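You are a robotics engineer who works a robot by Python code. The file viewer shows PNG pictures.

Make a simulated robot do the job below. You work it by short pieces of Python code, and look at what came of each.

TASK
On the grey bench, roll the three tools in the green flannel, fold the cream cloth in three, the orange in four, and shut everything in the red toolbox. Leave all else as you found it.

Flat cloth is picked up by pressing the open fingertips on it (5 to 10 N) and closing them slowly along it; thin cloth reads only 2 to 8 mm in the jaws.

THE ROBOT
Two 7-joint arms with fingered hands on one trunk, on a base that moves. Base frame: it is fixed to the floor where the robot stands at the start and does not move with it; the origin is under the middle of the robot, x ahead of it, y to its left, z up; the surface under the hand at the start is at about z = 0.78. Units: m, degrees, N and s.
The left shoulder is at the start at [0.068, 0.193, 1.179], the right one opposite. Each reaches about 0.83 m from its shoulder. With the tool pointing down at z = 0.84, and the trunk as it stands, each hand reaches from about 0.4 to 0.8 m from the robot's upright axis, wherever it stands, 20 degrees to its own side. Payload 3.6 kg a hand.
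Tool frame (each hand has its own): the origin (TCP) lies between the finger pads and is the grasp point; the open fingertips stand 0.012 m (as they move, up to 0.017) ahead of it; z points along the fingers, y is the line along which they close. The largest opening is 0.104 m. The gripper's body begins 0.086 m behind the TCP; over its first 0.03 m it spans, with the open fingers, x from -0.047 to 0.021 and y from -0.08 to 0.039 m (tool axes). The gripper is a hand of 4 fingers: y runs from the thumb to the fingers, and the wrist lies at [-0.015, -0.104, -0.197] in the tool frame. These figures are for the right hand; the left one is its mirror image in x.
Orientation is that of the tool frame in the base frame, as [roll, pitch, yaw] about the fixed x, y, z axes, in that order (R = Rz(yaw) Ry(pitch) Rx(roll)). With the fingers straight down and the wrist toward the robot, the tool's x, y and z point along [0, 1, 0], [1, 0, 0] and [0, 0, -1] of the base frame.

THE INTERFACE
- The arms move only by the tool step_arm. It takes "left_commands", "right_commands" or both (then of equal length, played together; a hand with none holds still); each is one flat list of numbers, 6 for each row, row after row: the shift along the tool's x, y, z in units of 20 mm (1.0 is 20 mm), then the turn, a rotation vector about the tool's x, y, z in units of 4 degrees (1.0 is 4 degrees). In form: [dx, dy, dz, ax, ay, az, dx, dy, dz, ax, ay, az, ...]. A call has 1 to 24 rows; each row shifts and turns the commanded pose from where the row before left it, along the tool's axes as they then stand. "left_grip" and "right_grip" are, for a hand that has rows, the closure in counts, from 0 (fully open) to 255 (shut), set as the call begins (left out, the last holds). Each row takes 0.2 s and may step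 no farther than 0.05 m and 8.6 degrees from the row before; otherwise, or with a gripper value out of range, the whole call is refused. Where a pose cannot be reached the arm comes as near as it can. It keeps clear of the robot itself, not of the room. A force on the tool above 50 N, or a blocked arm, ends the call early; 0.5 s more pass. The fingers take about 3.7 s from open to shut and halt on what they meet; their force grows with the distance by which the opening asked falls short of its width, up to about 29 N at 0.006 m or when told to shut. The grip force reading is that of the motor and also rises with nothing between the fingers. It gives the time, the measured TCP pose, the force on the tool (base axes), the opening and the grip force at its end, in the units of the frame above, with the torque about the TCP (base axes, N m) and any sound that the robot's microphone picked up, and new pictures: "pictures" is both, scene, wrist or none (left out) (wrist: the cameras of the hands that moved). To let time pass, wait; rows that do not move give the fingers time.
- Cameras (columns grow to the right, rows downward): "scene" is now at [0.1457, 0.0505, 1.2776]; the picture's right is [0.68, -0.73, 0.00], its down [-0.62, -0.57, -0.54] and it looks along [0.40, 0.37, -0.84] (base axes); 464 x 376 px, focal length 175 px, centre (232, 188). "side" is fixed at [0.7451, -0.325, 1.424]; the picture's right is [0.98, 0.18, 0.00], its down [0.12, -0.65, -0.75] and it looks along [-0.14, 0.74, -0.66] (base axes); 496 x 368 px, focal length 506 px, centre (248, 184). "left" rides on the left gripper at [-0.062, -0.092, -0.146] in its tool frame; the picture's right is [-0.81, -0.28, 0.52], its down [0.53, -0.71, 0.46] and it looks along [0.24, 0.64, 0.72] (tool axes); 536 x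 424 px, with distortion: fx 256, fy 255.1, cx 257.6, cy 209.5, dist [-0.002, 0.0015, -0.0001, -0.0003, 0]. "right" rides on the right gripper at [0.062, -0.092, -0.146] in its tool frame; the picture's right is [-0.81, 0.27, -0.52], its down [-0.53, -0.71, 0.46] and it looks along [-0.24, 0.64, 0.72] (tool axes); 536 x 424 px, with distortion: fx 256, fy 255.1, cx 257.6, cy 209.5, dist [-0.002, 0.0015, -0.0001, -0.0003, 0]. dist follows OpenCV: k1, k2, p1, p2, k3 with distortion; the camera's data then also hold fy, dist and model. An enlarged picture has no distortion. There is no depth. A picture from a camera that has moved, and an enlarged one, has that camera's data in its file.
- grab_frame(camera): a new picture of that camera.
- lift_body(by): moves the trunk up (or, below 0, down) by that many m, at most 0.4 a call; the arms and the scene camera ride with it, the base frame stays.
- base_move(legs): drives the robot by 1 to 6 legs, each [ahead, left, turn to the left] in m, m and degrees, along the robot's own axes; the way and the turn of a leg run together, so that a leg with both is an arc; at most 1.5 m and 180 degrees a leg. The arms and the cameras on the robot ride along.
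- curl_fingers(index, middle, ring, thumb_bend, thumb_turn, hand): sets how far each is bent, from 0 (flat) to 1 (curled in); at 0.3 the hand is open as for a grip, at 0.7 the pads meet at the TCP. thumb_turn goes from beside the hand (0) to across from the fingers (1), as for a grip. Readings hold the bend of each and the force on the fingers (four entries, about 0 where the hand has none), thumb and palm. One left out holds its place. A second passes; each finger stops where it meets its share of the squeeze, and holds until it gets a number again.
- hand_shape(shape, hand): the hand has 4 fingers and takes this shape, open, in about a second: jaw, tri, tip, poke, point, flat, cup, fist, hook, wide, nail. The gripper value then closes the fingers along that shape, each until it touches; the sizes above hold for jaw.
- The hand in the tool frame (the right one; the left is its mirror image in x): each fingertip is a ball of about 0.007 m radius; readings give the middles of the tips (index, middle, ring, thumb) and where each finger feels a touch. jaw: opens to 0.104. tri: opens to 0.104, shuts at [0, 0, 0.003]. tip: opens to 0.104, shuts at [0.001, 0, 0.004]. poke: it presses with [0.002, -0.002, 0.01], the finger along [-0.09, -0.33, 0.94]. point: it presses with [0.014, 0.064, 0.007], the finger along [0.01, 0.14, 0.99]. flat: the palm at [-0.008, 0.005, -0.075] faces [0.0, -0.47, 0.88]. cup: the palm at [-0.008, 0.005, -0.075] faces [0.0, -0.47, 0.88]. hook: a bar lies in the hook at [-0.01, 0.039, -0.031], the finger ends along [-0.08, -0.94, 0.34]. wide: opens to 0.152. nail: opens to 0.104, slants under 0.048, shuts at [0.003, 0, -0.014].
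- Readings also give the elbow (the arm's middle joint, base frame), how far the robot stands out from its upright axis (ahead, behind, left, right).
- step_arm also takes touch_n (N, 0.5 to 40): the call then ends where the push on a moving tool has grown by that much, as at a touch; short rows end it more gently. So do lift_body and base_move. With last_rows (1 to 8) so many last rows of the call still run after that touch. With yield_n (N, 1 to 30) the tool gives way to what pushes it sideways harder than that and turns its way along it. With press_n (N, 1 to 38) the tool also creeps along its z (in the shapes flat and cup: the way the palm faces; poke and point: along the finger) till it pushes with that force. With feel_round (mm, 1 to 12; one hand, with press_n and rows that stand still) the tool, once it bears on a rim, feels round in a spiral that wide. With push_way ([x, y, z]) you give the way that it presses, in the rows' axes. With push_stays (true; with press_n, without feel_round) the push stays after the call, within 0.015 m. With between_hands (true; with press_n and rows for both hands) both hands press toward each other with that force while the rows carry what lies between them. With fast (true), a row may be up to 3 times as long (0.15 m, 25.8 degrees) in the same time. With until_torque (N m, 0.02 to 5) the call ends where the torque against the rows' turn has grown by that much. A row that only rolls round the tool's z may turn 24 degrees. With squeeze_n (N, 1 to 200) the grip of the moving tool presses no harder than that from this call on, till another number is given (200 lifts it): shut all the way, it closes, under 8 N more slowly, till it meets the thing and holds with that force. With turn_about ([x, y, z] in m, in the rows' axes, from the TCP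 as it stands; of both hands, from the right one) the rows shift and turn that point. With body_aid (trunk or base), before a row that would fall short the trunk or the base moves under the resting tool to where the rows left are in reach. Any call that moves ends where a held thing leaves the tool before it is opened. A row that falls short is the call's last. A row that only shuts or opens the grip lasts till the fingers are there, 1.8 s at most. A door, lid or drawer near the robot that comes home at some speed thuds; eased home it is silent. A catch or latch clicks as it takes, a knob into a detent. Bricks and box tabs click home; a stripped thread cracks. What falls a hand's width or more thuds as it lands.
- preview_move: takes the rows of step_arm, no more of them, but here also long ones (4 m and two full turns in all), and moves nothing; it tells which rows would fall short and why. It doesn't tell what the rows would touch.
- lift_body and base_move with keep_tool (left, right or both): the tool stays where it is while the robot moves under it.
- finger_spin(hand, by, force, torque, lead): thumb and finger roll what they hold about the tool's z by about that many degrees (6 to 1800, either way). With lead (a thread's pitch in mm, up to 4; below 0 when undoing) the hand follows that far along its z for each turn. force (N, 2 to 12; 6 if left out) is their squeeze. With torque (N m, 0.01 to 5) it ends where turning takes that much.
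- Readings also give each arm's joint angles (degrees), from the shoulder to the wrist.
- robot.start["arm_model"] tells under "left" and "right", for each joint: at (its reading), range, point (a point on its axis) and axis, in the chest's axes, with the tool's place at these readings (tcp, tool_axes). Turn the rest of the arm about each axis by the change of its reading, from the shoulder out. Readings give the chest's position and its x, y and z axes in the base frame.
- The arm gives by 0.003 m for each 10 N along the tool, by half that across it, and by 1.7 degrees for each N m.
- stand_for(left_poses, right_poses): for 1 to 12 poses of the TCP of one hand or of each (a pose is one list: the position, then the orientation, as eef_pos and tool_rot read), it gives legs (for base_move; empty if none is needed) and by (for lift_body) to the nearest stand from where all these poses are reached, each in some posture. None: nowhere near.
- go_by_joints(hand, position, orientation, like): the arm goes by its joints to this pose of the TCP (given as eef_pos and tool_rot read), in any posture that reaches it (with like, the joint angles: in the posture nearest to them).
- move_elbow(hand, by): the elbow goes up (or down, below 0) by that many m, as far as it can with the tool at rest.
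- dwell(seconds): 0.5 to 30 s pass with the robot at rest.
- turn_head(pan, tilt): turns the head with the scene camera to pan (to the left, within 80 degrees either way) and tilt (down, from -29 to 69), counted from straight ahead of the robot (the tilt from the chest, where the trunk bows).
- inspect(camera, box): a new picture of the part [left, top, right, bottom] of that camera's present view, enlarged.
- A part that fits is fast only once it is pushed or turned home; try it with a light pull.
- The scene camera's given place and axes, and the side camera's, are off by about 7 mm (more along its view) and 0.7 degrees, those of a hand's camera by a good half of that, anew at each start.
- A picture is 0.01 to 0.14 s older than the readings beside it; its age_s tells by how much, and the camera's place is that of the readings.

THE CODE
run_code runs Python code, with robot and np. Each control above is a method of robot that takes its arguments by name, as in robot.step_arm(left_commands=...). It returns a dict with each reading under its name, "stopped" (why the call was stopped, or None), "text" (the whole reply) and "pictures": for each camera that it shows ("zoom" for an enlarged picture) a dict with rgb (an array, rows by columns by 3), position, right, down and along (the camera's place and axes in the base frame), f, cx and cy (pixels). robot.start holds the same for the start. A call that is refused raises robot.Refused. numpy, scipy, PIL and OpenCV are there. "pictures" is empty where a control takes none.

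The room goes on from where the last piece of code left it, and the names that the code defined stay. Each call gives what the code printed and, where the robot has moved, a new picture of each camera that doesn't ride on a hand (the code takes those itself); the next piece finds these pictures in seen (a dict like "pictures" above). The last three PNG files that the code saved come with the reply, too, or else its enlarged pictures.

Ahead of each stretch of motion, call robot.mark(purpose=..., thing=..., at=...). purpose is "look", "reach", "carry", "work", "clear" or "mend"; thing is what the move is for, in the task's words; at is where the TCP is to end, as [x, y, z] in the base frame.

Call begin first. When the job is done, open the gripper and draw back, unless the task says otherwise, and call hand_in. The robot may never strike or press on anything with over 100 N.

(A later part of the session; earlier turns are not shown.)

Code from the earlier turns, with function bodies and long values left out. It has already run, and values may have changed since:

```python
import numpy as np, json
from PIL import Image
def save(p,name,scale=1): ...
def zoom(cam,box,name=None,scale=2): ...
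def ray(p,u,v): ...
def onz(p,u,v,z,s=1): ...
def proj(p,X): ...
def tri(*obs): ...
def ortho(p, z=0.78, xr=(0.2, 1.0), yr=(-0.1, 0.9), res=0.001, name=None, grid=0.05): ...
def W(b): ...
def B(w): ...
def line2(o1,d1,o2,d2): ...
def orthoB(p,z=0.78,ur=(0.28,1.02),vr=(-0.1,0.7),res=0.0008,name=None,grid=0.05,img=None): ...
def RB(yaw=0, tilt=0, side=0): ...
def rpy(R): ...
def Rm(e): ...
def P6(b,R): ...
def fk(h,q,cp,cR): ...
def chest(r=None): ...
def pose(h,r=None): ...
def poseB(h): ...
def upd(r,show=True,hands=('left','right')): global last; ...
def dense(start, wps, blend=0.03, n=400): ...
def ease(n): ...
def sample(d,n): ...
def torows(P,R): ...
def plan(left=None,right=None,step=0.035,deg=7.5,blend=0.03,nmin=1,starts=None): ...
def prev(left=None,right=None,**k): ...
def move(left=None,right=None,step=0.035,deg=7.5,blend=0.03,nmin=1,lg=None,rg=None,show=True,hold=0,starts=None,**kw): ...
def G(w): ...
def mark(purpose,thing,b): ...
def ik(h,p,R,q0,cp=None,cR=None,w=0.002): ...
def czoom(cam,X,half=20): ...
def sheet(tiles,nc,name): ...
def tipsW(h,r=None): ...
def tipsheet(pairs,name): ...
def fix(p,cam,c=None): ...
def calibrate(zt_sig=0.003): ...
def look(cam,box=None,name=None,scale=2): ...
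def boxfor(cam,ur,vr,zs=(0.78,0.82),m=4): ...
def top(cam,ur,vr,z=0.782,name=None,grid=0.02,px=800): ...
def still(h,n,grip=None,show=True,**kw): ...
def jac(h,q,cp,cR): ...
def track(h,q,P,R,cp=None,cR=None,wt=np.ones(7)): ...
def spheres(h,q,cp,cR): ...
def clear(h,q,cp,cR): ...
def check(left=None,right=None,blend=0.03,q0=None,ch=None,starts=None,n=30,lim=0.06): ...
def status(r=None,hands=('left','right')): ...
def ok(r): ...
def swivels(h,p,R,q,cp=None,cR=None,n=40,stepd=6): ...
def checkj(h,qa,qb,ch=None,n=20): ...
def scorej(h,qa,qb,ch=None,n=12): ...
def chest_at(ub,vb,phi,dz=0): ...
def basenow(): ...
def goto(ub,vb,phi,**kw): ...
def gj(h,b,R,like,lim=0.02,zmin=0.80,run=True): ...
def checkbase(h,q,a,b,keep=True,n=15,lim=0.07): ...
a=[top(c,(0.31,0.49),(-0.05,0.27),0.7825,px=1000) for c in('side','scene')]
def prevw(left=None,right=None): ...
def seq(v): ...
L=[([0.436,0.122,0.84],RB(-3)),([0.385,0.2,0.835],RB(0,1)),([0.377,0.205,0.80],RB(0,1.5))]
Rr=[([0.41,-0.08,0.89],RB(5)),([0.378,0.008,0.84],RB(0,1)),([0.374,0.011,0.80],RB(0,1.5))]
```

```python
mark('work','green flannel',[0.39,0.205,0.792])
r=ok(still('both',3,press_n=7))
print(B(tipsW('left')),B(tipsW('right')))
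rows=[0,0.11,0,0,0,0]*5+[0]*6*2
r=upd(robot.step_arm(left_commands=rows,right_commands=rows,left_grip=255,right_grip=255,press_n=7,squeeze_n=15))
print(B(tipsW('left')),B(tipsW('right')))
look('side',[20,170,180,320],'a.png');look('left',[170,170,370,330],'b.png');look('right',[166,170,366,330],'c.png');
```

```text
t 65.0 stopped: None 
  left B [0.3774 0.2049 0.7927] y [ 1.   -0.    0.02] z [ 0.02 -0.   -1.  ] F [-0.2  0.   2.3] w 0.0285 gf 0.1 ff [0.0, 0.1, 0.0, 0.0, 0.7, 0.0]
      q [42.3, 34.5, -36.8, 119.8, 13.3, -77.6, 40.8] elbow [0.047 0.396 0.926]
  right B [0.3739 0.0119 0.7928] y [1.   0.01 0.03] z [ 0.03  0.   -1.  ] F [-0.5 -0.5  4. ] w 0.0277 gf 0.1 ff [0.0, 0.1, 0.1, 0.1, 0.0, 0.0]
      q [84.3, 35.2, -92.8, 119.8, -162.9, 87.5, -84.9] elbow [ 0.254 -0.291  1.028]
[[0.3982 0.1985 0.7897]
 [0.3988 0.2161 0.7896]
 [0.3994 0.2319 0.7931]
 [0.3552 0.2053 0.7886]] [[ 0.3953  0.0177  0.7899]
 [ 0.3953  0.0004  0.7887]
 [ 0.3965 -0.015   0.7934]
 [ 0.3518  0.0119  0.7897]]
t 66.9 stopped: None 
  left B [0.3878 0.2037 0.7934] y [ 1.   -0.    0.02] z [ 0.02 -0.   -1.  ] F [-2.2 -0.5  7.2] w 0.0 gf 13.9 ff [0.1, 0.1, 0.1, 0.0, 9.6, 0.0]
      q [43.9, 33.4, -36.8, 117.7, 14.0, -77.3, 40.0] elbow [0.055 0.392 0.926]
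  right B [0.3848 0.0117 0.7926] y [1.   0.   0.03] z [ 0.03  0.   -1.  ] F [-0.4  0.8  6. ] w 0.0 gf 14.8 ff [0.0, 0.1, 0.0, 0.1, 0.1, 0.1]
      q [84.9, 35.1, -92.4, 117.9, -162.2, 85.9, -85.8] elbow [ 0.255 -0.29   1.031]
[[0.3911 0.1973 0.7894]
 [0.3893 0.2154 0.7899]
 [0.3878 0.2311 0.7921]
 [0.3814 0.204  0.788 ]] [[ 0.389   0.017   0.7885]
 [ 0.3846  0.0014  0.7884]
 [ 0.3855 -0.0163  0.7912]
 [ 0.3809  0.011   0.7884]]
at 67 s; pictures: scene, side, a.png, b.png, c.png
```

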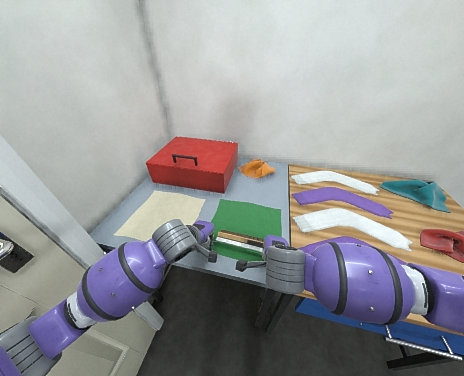

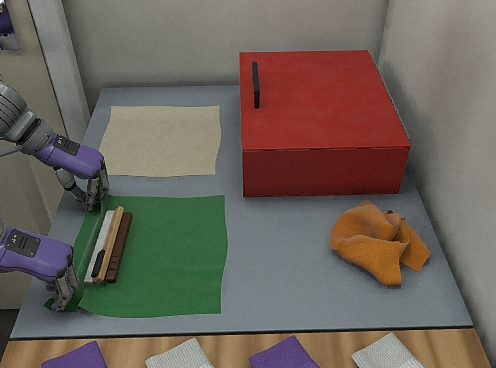

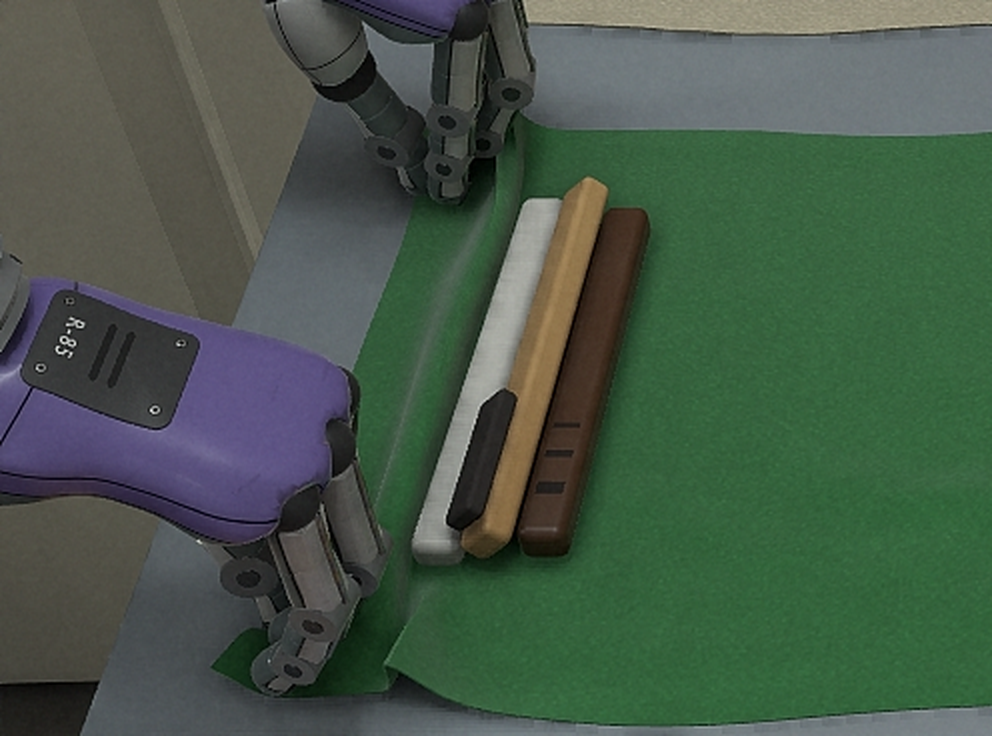

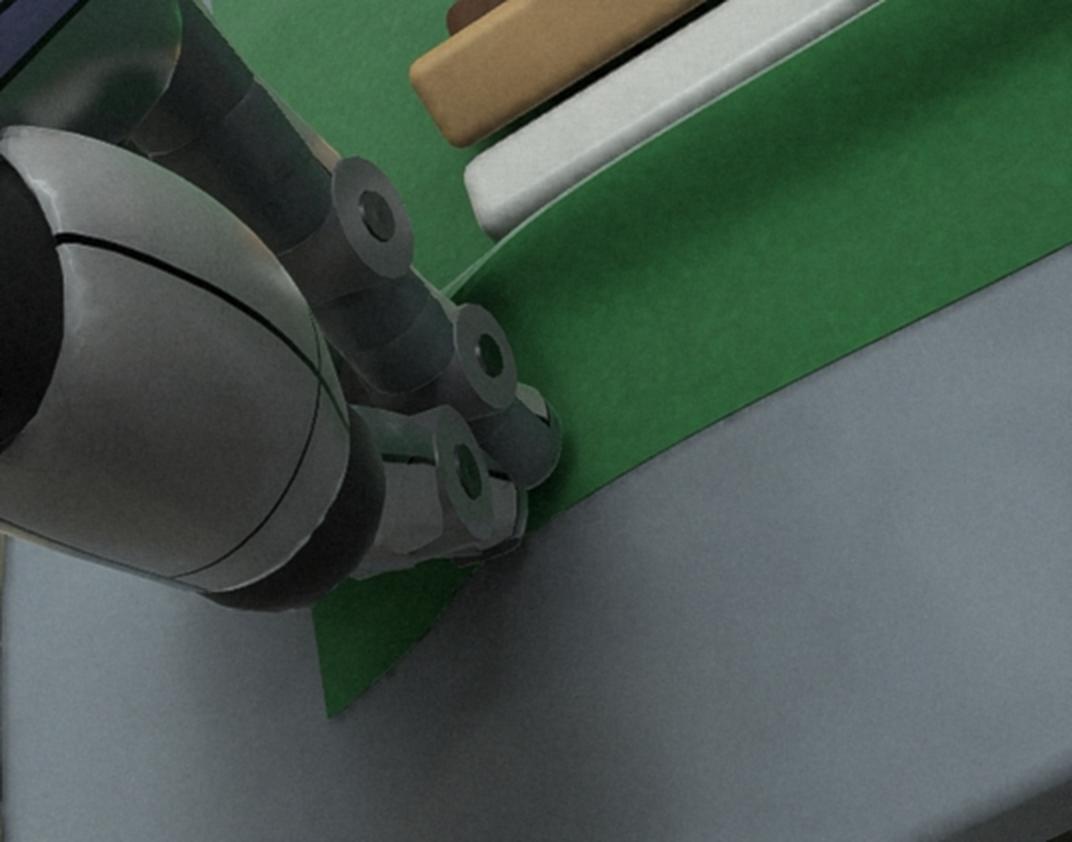

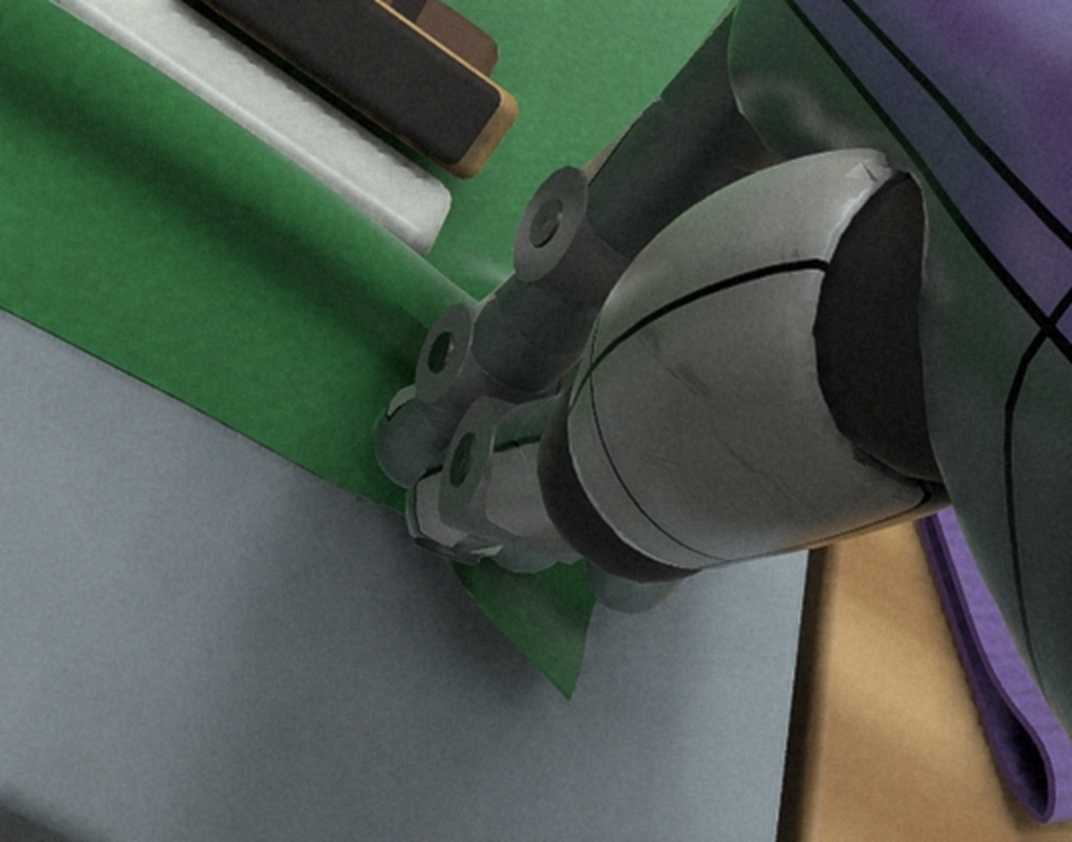

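```python
mark('mend','green flannel',[0.405,0.205,0.82])
ok(move(left=[([0.388,0.205,0.812],RB(0,0)),([0.402,0.207,0.822],RB(0,0))],right=[([0.385,0.011,0.812],RB(0,0)),([0.402,0.009,0.822],RB(0,0))],lg=G(0.04),rg=G(0.04),nmin=6,blend=0.01))
look('side',[20,170,180,320],'a.png');look('left',[170,150,410,340],'b.png');look('right',[126,150,366,340],'c.png');
```

```text
6 rows
t 68.9 stopped: None 
  left B [0.403  0.2079 0.8182] y [ 1.   -0.    0.01] z [ 0.01  0.   -1.  ] F [-0.  -0.2  0.3] w 0.0386 gf 0.1 ff [0.0, 0.0, 0.1, 0.0, 0.0, 0.1]
      q [48.4, 32.6, -35.7, 117.2, 17.6, -81.9, 38.1] elbow [0.076 0.39  0.932]
  right B [0.4025 0.0083 0.8189] y [ 1. -0. -0.] z [-0.   -0.01 -1.  ] F [-0.3  0.1  0. ] w 0.0394 gf 0.0 ff [0.0, 0.0, 0.1, 0.1, 0.1, 0.0]
      q [88.5, 35.7, -89.4, 117.5, -155.4, 86.5, -89.3] elbow [ 0.264 -0.292  1.047]
at 69 s; pictures: scene, side, a.png, b.png, c.png
```

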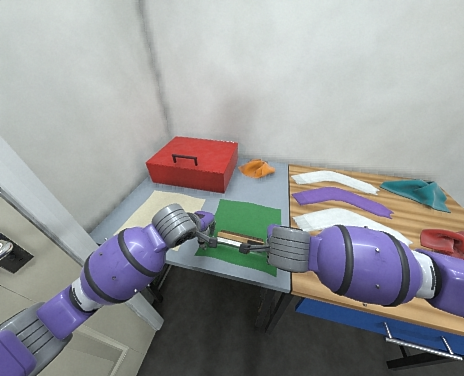

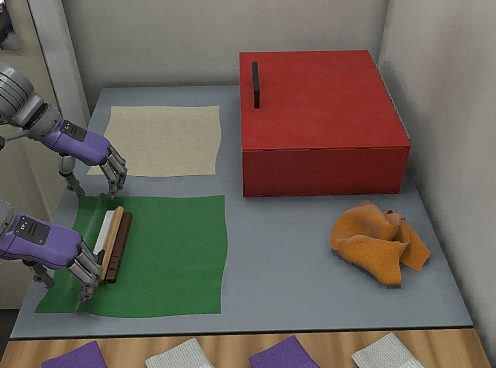

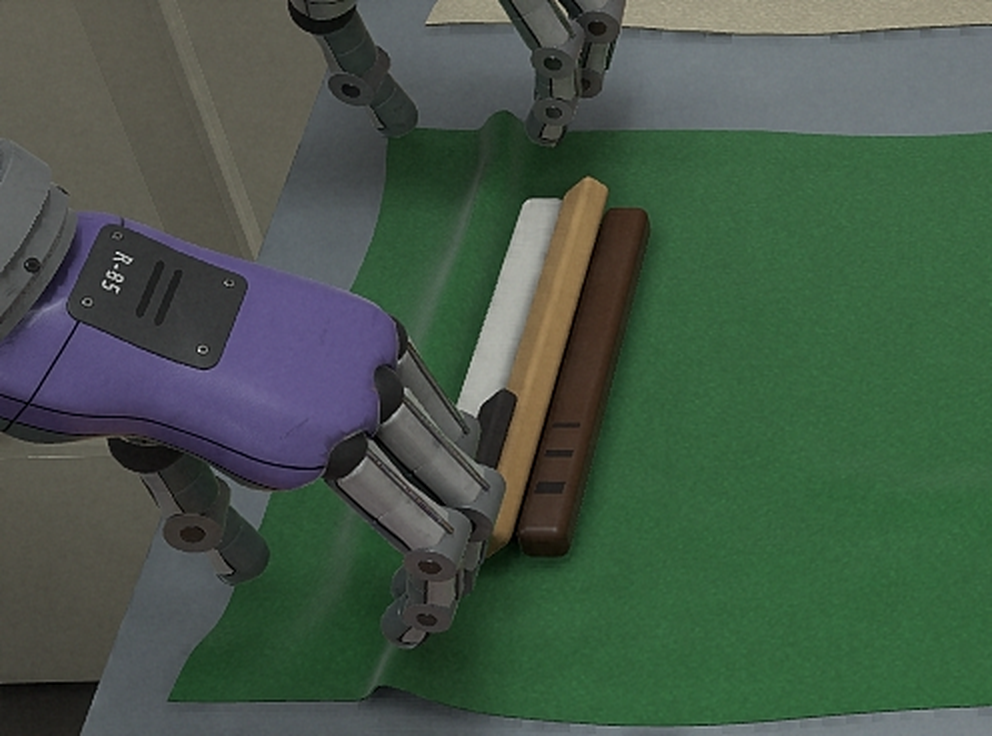

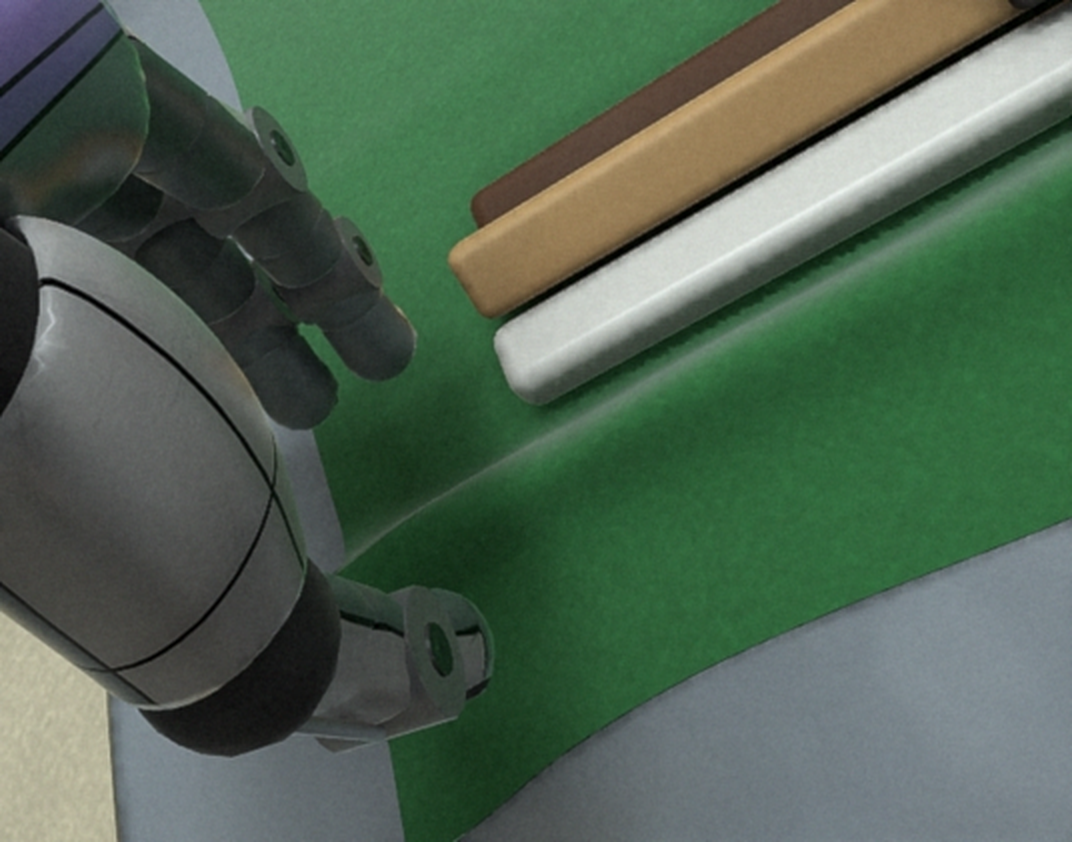

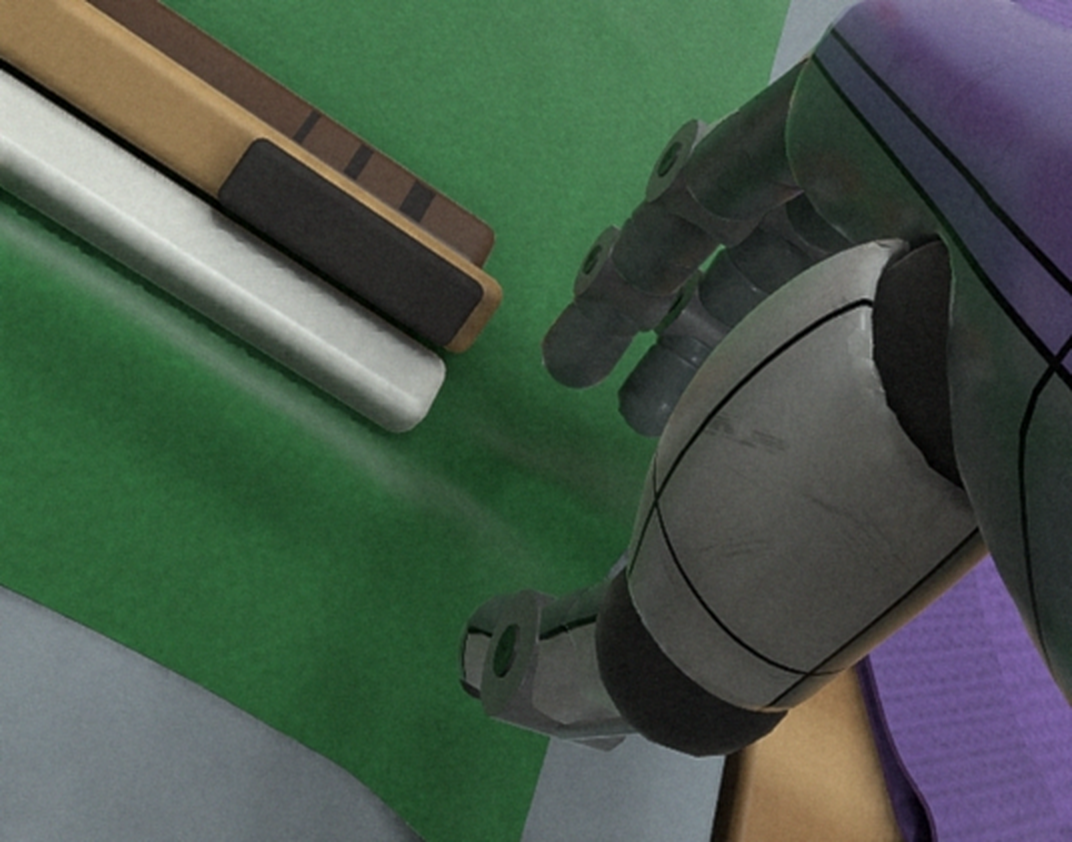

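```python
a=[top(c,(0.33,0.48),(-0.05,0.27),0.7825,px=1000,grid=0.01) for c in('side','left','right')]
Image.fromarray(np.vstack(a)).save('a.png')
look('side',[65,180,125,224],'b.png');look('side',[30,280,100,332],'c.png');
```

```text
at 69 s; pictures: a.png, b.png, c.png
```

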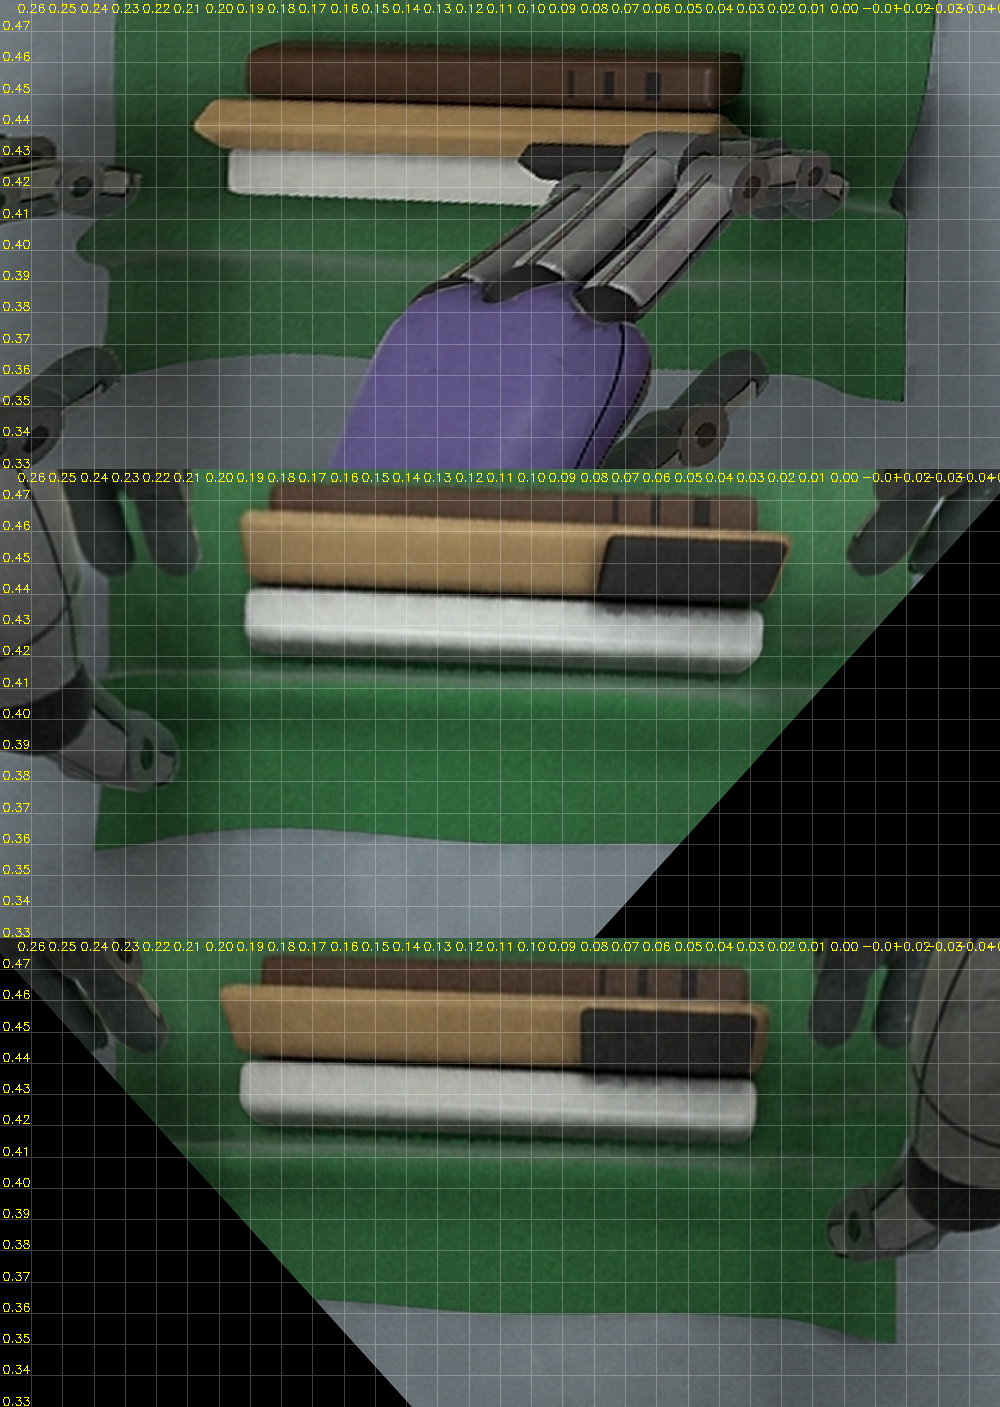

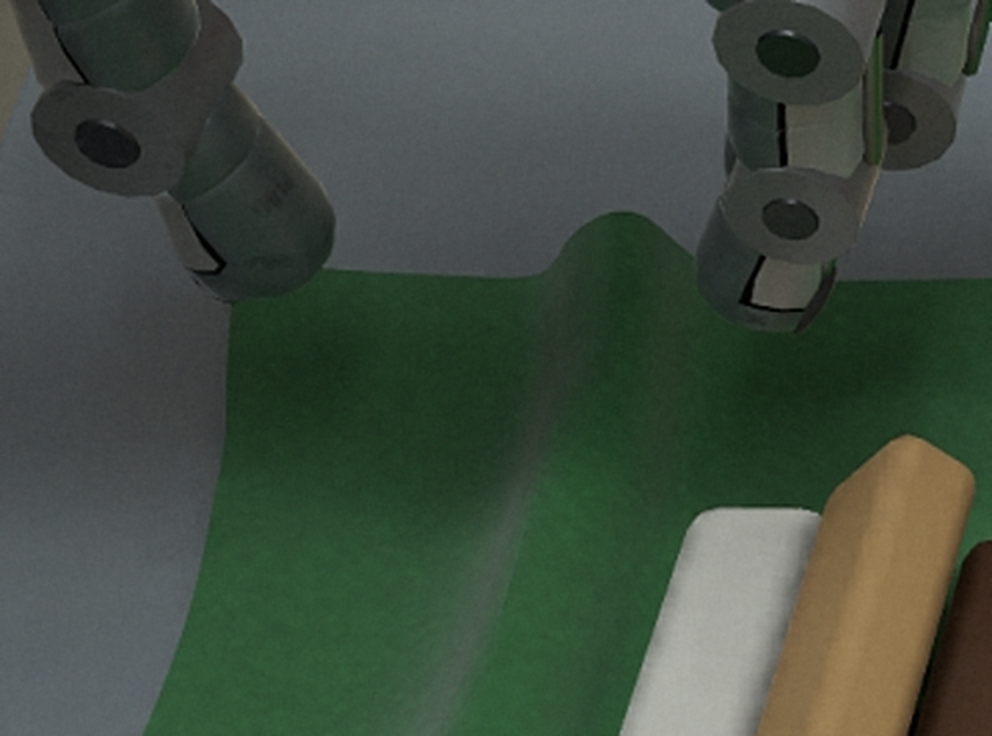

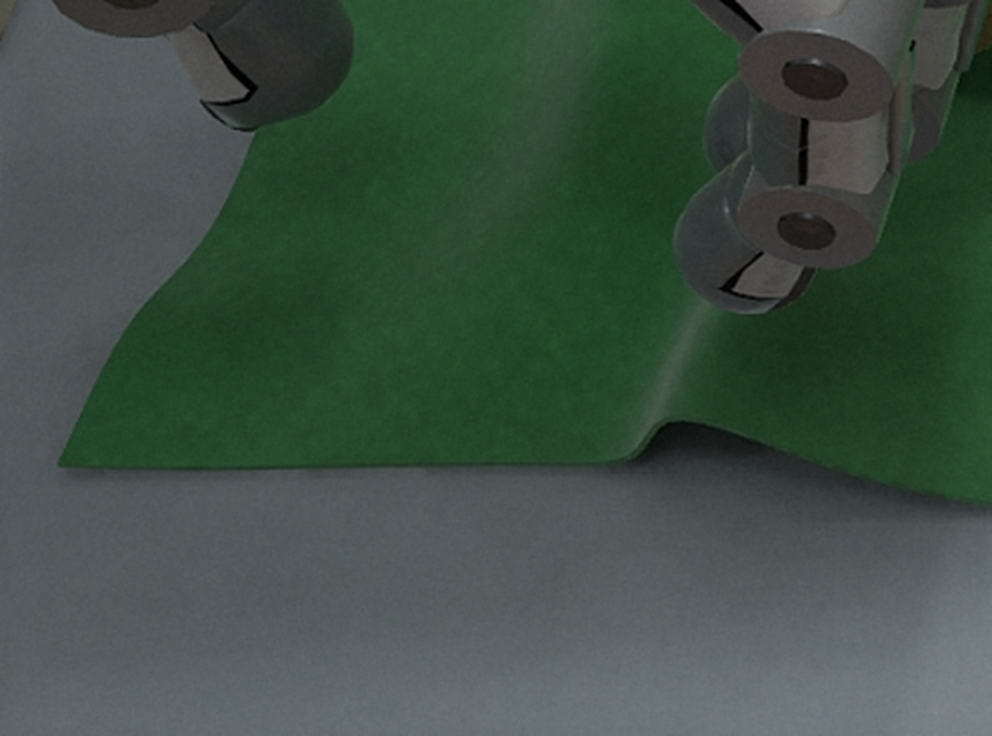

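```python
ok(move(left=[([0.394,0.207,0.795],RB(0,-1))],right=[([0.392,0.009,0.795],RB(0,-1))],step=0.01))
r=ok(still('both',5,press_n=8))
print(B(tipsW('left')),B(tipsW('right')))
look('side',[20,170,180,320],'a.png');look('left',[170,150,410,340],'b.png');look('right',[126,150,366,340],'c.png');
```

```text
4 rows
t 70.2 stopped: None 
  left B [0.3936 0.207  0.7952] y [ 1.    0.   -0.02] z [-0.02 -0.   -1.  ] F [-0.1 -0.1  0.1] w 0.0386 gf 0.1 ff [0.1, 0.0, 0.0, 0.0, 0.0, 0.0]
      q [45.8, 32.5, -36.2, 115.9, 16.3, -79.7, 38.7] elbow [0.066 0.389 0.927]
  right B [0.3916 0.0093 0.7948] y [ 1.   -0.   -0.02] z [-0.02 -0.   -1.  ] F [-0.  -0.1  0. ] w 0.0394 gf 0.0 ff [0.0, 0.0, 0.0, 0.0, 0.1, 0.0]
      q [86.1, 35.2, -90.8, 116.1, -157.2, 84.9, -88.1] elbow [ 0.259 -0.29   1.036]
t 71.7 stopped: None 
  left B [0.3942 0.207  0.7921] y [ 1.    0.   -0.01] z [-0.01 -0.   -1.  ] F [-0.6  0.2  8.1] w 0.0402 gf 0.1 ff [0.0, 0.1, 0.1, 0.0, 0.0, 0.0]
      q [45.4, 32.5, -36.3, 115.4, 15.7, -78.5, 38.7] elbow [0.064 0.388 0.926]
  right B [0.3922 0.0096 0.7924] y [ 1.   -0.   -0.01] z [-0.01  0.   -1.  ] F [-0.6 -0.9  9.1] w 0.0386 gf 0.0 ff [0.1, 0.0, 0.0, 0.0, 0.2, 0.0]
      q [85.7, 35.2, -91.1, 115.8, -158.4, 84.5, -87.7] elbow [ 0.259 -0.289  1.034]
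[[0.4195 0.2008 0.7874]
 [0.4204 0.218  0.7891]
 [0.4221 0.2345 0.7918]
 [0.3666 0.2066 0.7889]] [[ 0.418   0.0154  0.7879]
 [ 0.4195 -0.0009  0.7875]
 [ 0.4204 -0.0171  0.7919]
 [ 0.3648  0.0095  0.7906]]
at 72 s; pictures: scene, side, a.png, b.png, c.png
```

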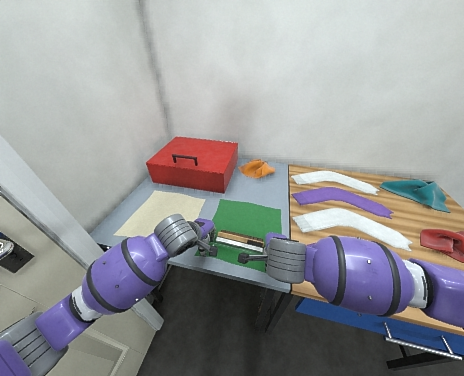

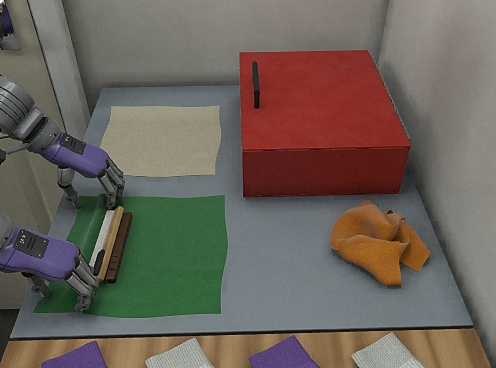

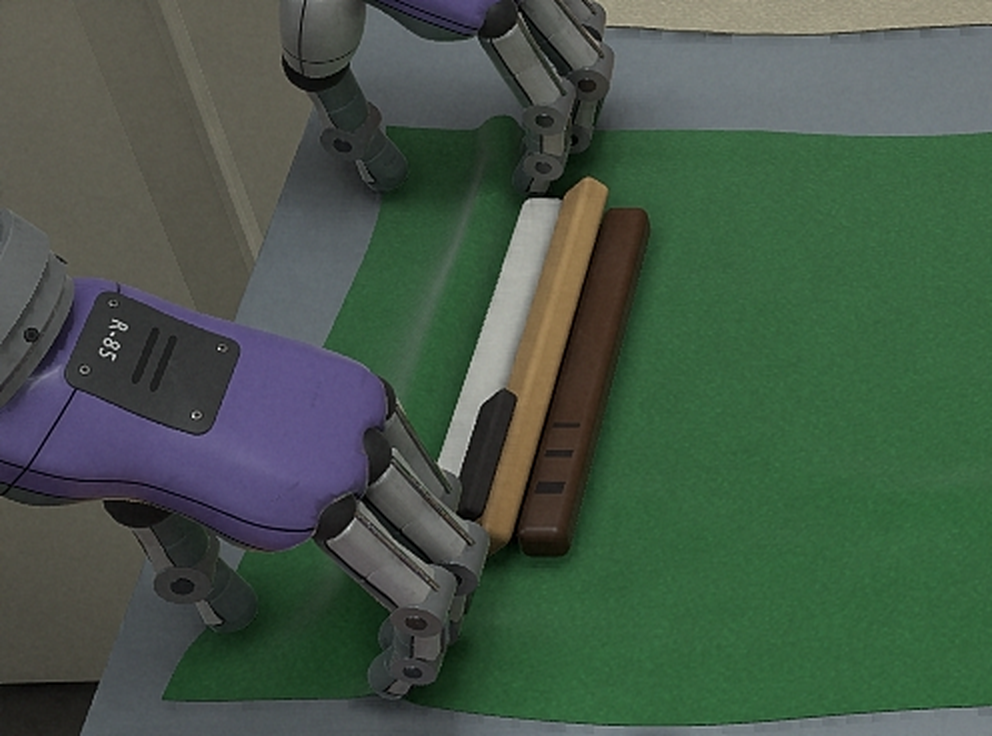

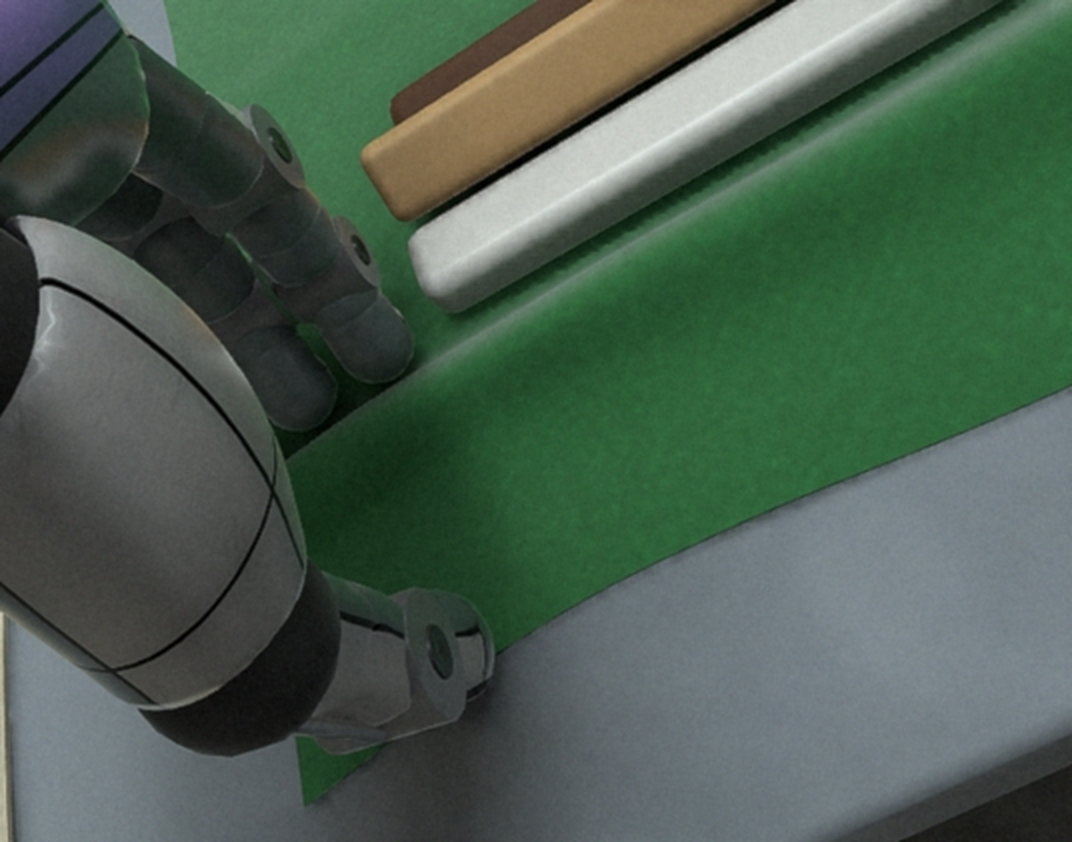

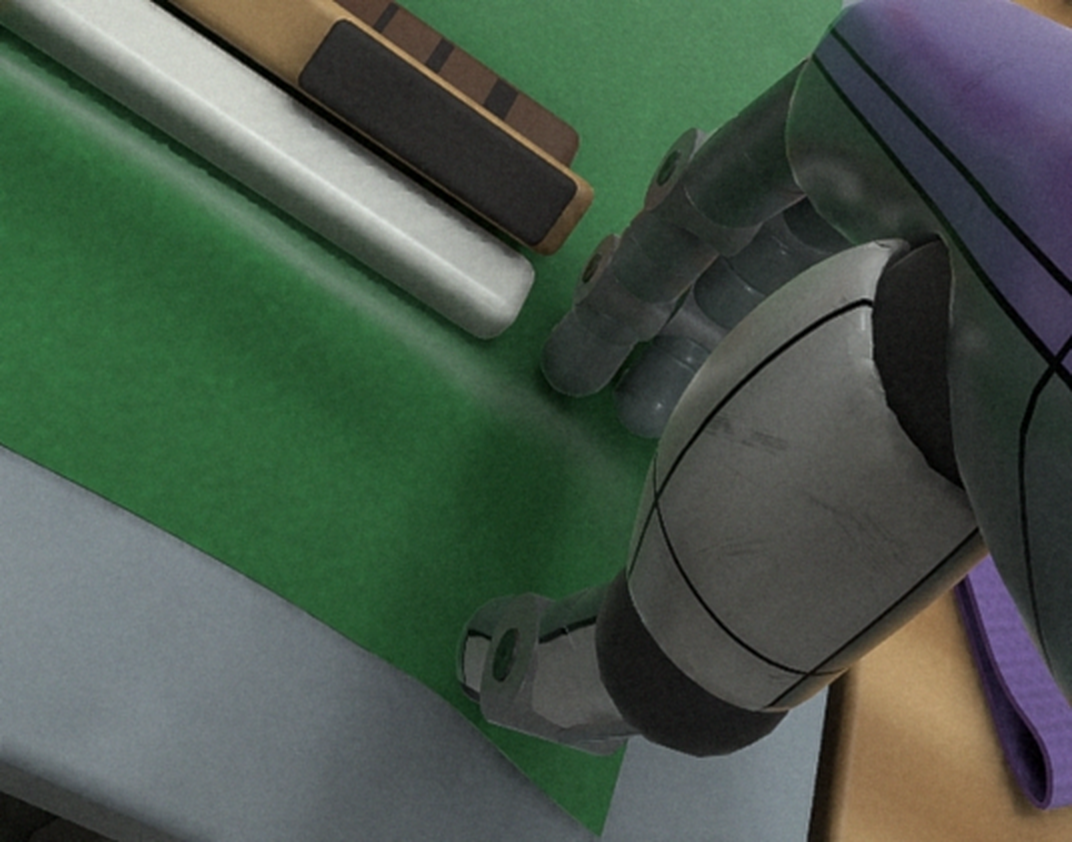

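```python
lr=[0,0,0,-1.0/4,0,0]+[0]*12; rr=[0,0,0,-2.6/4,0,0]+[0]*12
r=ok(upd(robot.step_arm(left_commands=lr,right_commands=rr,press_n=9)))
print(B(tipsW('left')),B(tipsW('right')))
rows=[0,0.10,0,0,0,0]*7+[0]*6*2
r=upd(robot.step_arm(left_commands=rows,right_commands=rows,left_grip=255,right_grip=255,press_n=9,squeeze_n=15))
print(B(tipsW('left')),B(tipsW('right')))
look('side',[20,170,180,320],'a.png');look('left',[170,150,410,340],'b.png');look('right',[126,150,366,340],'c.png');
```

```text
t 72.8 stopped: None 
  left B [0.3938 0.2067 0.7922] y [1.   0.   0.01] z [ 0.01 -0.   -1.  ] F [-0.5 -0.1  9.6] w 0.041 gf 0.1 ff [0.0, 0.1, 0.0, 0.0, 0.7, 0.0]
      q [44.9, 32.6, -36.3, 115.8, 15.0, -77.9, 39.0] elbow [0.061 0.389 0.925]
  right B [0.3914 0.01   0.7922] y [ 1.   -0.    0.02] z [ 0.02  0.   -1.  ] F [-0.3  0.2  9.7] w 0.0406 gf 0.0 ff [0.0, 0.0, 0.1, 0.0, 0.1, 0.1]
      q [85.2, 35.2, -91.7, 116.5, -160.7, 84.8, -86.7] elbow [ 0.256 -0.29   1.033]
[[0.422  0.2013 0.7882]
 [0.42   0.2172 0.7885]
 [0.4217 0.2342 0.7922]
 [0.3662 0.2063 0.7887]] [[ 0.4187  0.0164  0.7892]
 [ 0.4199 -0.0002  0.7887]
 [ 0.4197 -0.0168  0.7924]
 [ 0.3641  0.0098  0.7897]]
t 75.1 stopped: None 
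  left B [0.4071 0.2062 0.7929] y [1. 0. 0.] z [ 0.   -0.01 -1.  ] F [-1.5 -0.2  6.8] w 0.0 gf 14.4 ff [0.1, 0.1, 0.0, 0.0, 1.7, 0.0]
      q [46.9, 31.3, -36.3, 113.0, 16.0, -77.6, 37.8] elbow [0.072 0.383 0.926]
  right B [0.4051 0.0101 0.7926] y [ 1.   -0.    0.02] z [ 0.02  0.   -1.  ] F [-1.5  0.4  8.5] w 0.0 gf 15.0 ff [0.0, 0.0, 0.0, 0.0, 1.0, 0.1]
      q [86.0, 34.9, -91.3, 114.2, -159.9, 83.2, -87.9] elbow [ 0.26  -0.288  1.035]
[[0.4094 0.1991 0.7882]
 [0.4083 0.2177 0.7877]
 [0.4073 0.2336 0.7914]
 [0.3976 0.207  0.789 ]] [[ 0.4036  0.0186  0.79  ]
 [ 0.4044 -0.0006  0.7888]
 [ 0.4048 -0.0168  0.7923]
 [ 0.3948  0.0091  0.7893]]
at 75 s; pictures: scene, side, a.png, b.png, c.png
```

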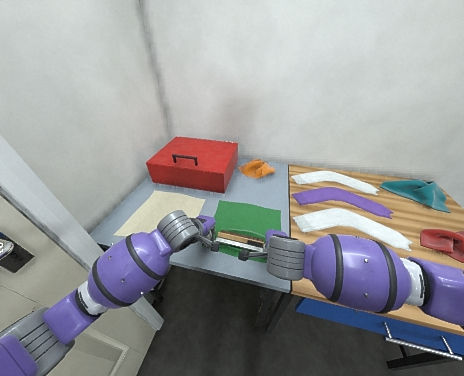

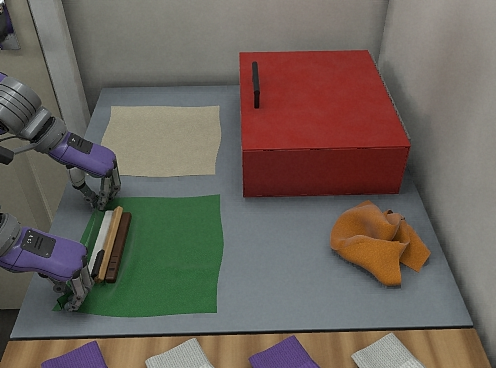

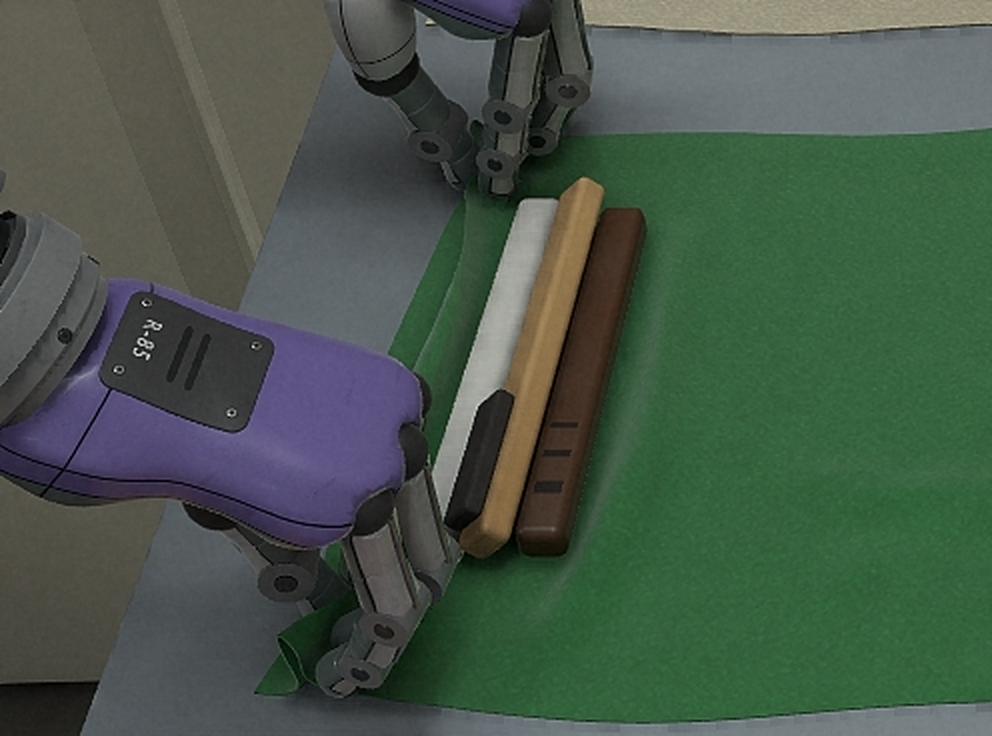

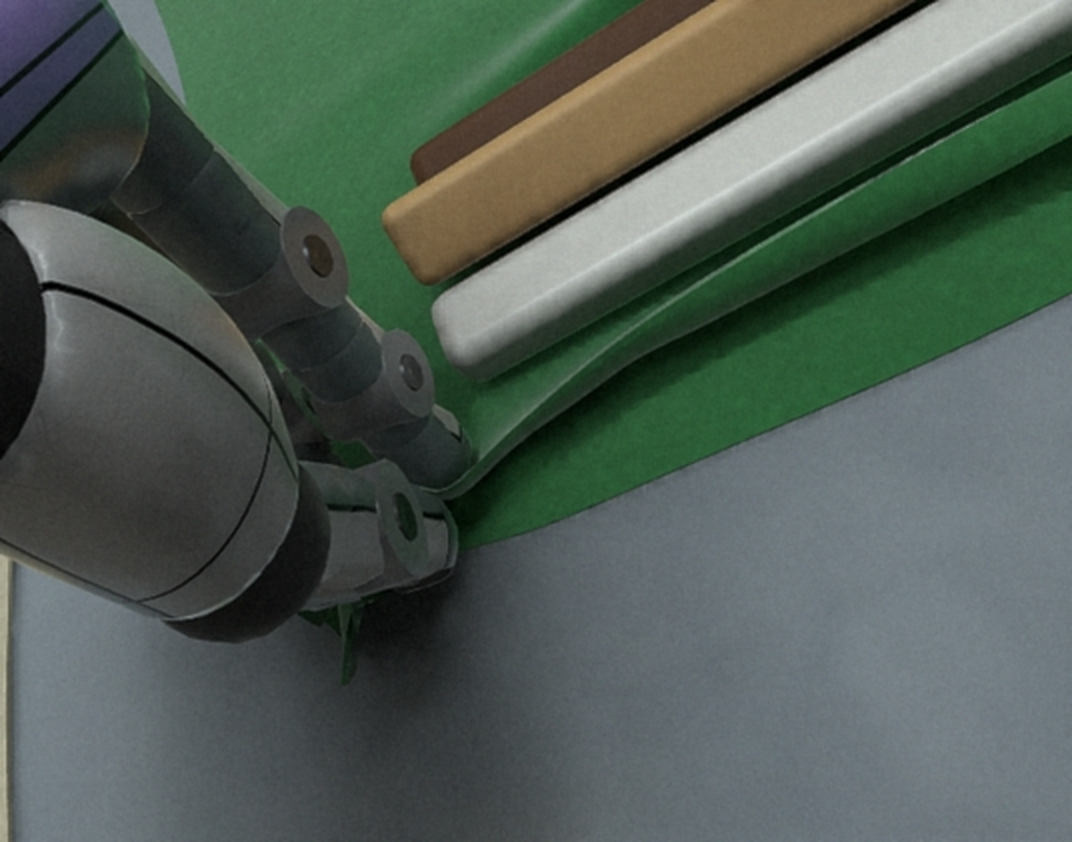

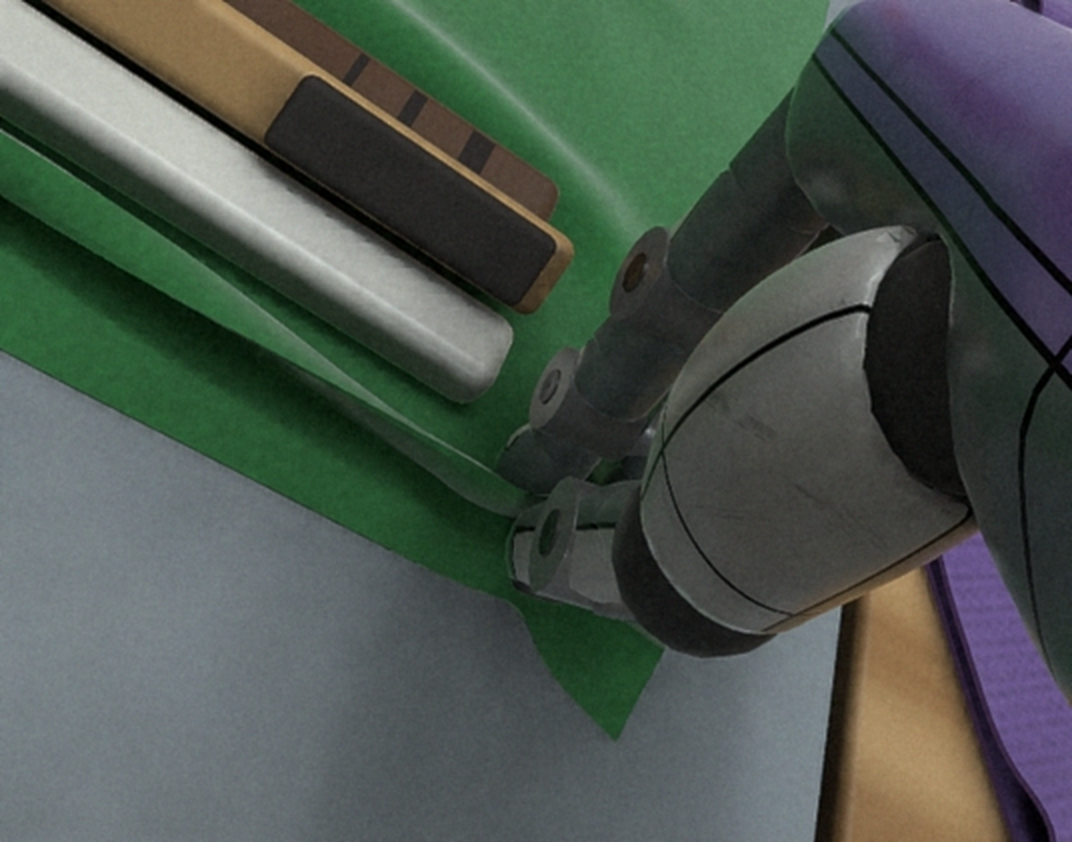

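```python
mark('work','green flannel',[0.44,0.206,0.818])
def both(wps,vl,vr,**k): return move(left=[([u,vl,z],R) for u,z,R in wps],right=[([u,vr,z],R) for u,z,R in wps],**k)
r=both([(0.403,0.808,RB(0,-2)),(0.415,0.82,RB(0,-10)),(0.44,0.822,RB(0,-20))],0.207,0.009,step=0.008,blend=0.01)
look('side',[30,170,190,320],'a.png');look('left',[190,90,536,364],'b.png');look('right',[0,90,346,364],'c.png');
```

```text
10 rows
t 78.0 stopped: None 
  left B [0.4403 0.2072 0.818 ] y [ 0.94  0.   -0.34] z [-0.34 -0.   -0.94] F [ 0.1 -0.4  0.3] w 0.0 gf 14.3 ff [0.0, 0.0, 0.1, 0.0, 0.0, 0.0]
      q [65.3, 22.5, -36.1, 92.3, 31.6, -95.6, 28.9] elbow [0.162 0.348 0.96 ]
  right B [0.4407 0.0083 0.8181] y [ 0.94 -0.   -0.34] z [-0.34 -0.   -0.94] F [-0.5  0.2 -0.4] w 0.0 gf 15.3 ff [0.0, 0.0, 0.0, 0.1, 0.0, 0.0]
      q [93.5, 30.9, -83.0, 95.5, -127.1, 80.9, -108.4] elbow [ 0.285 -0.266  1.067]
at 78 s; pictures: scene, side, a.png, b.png, c.png
```

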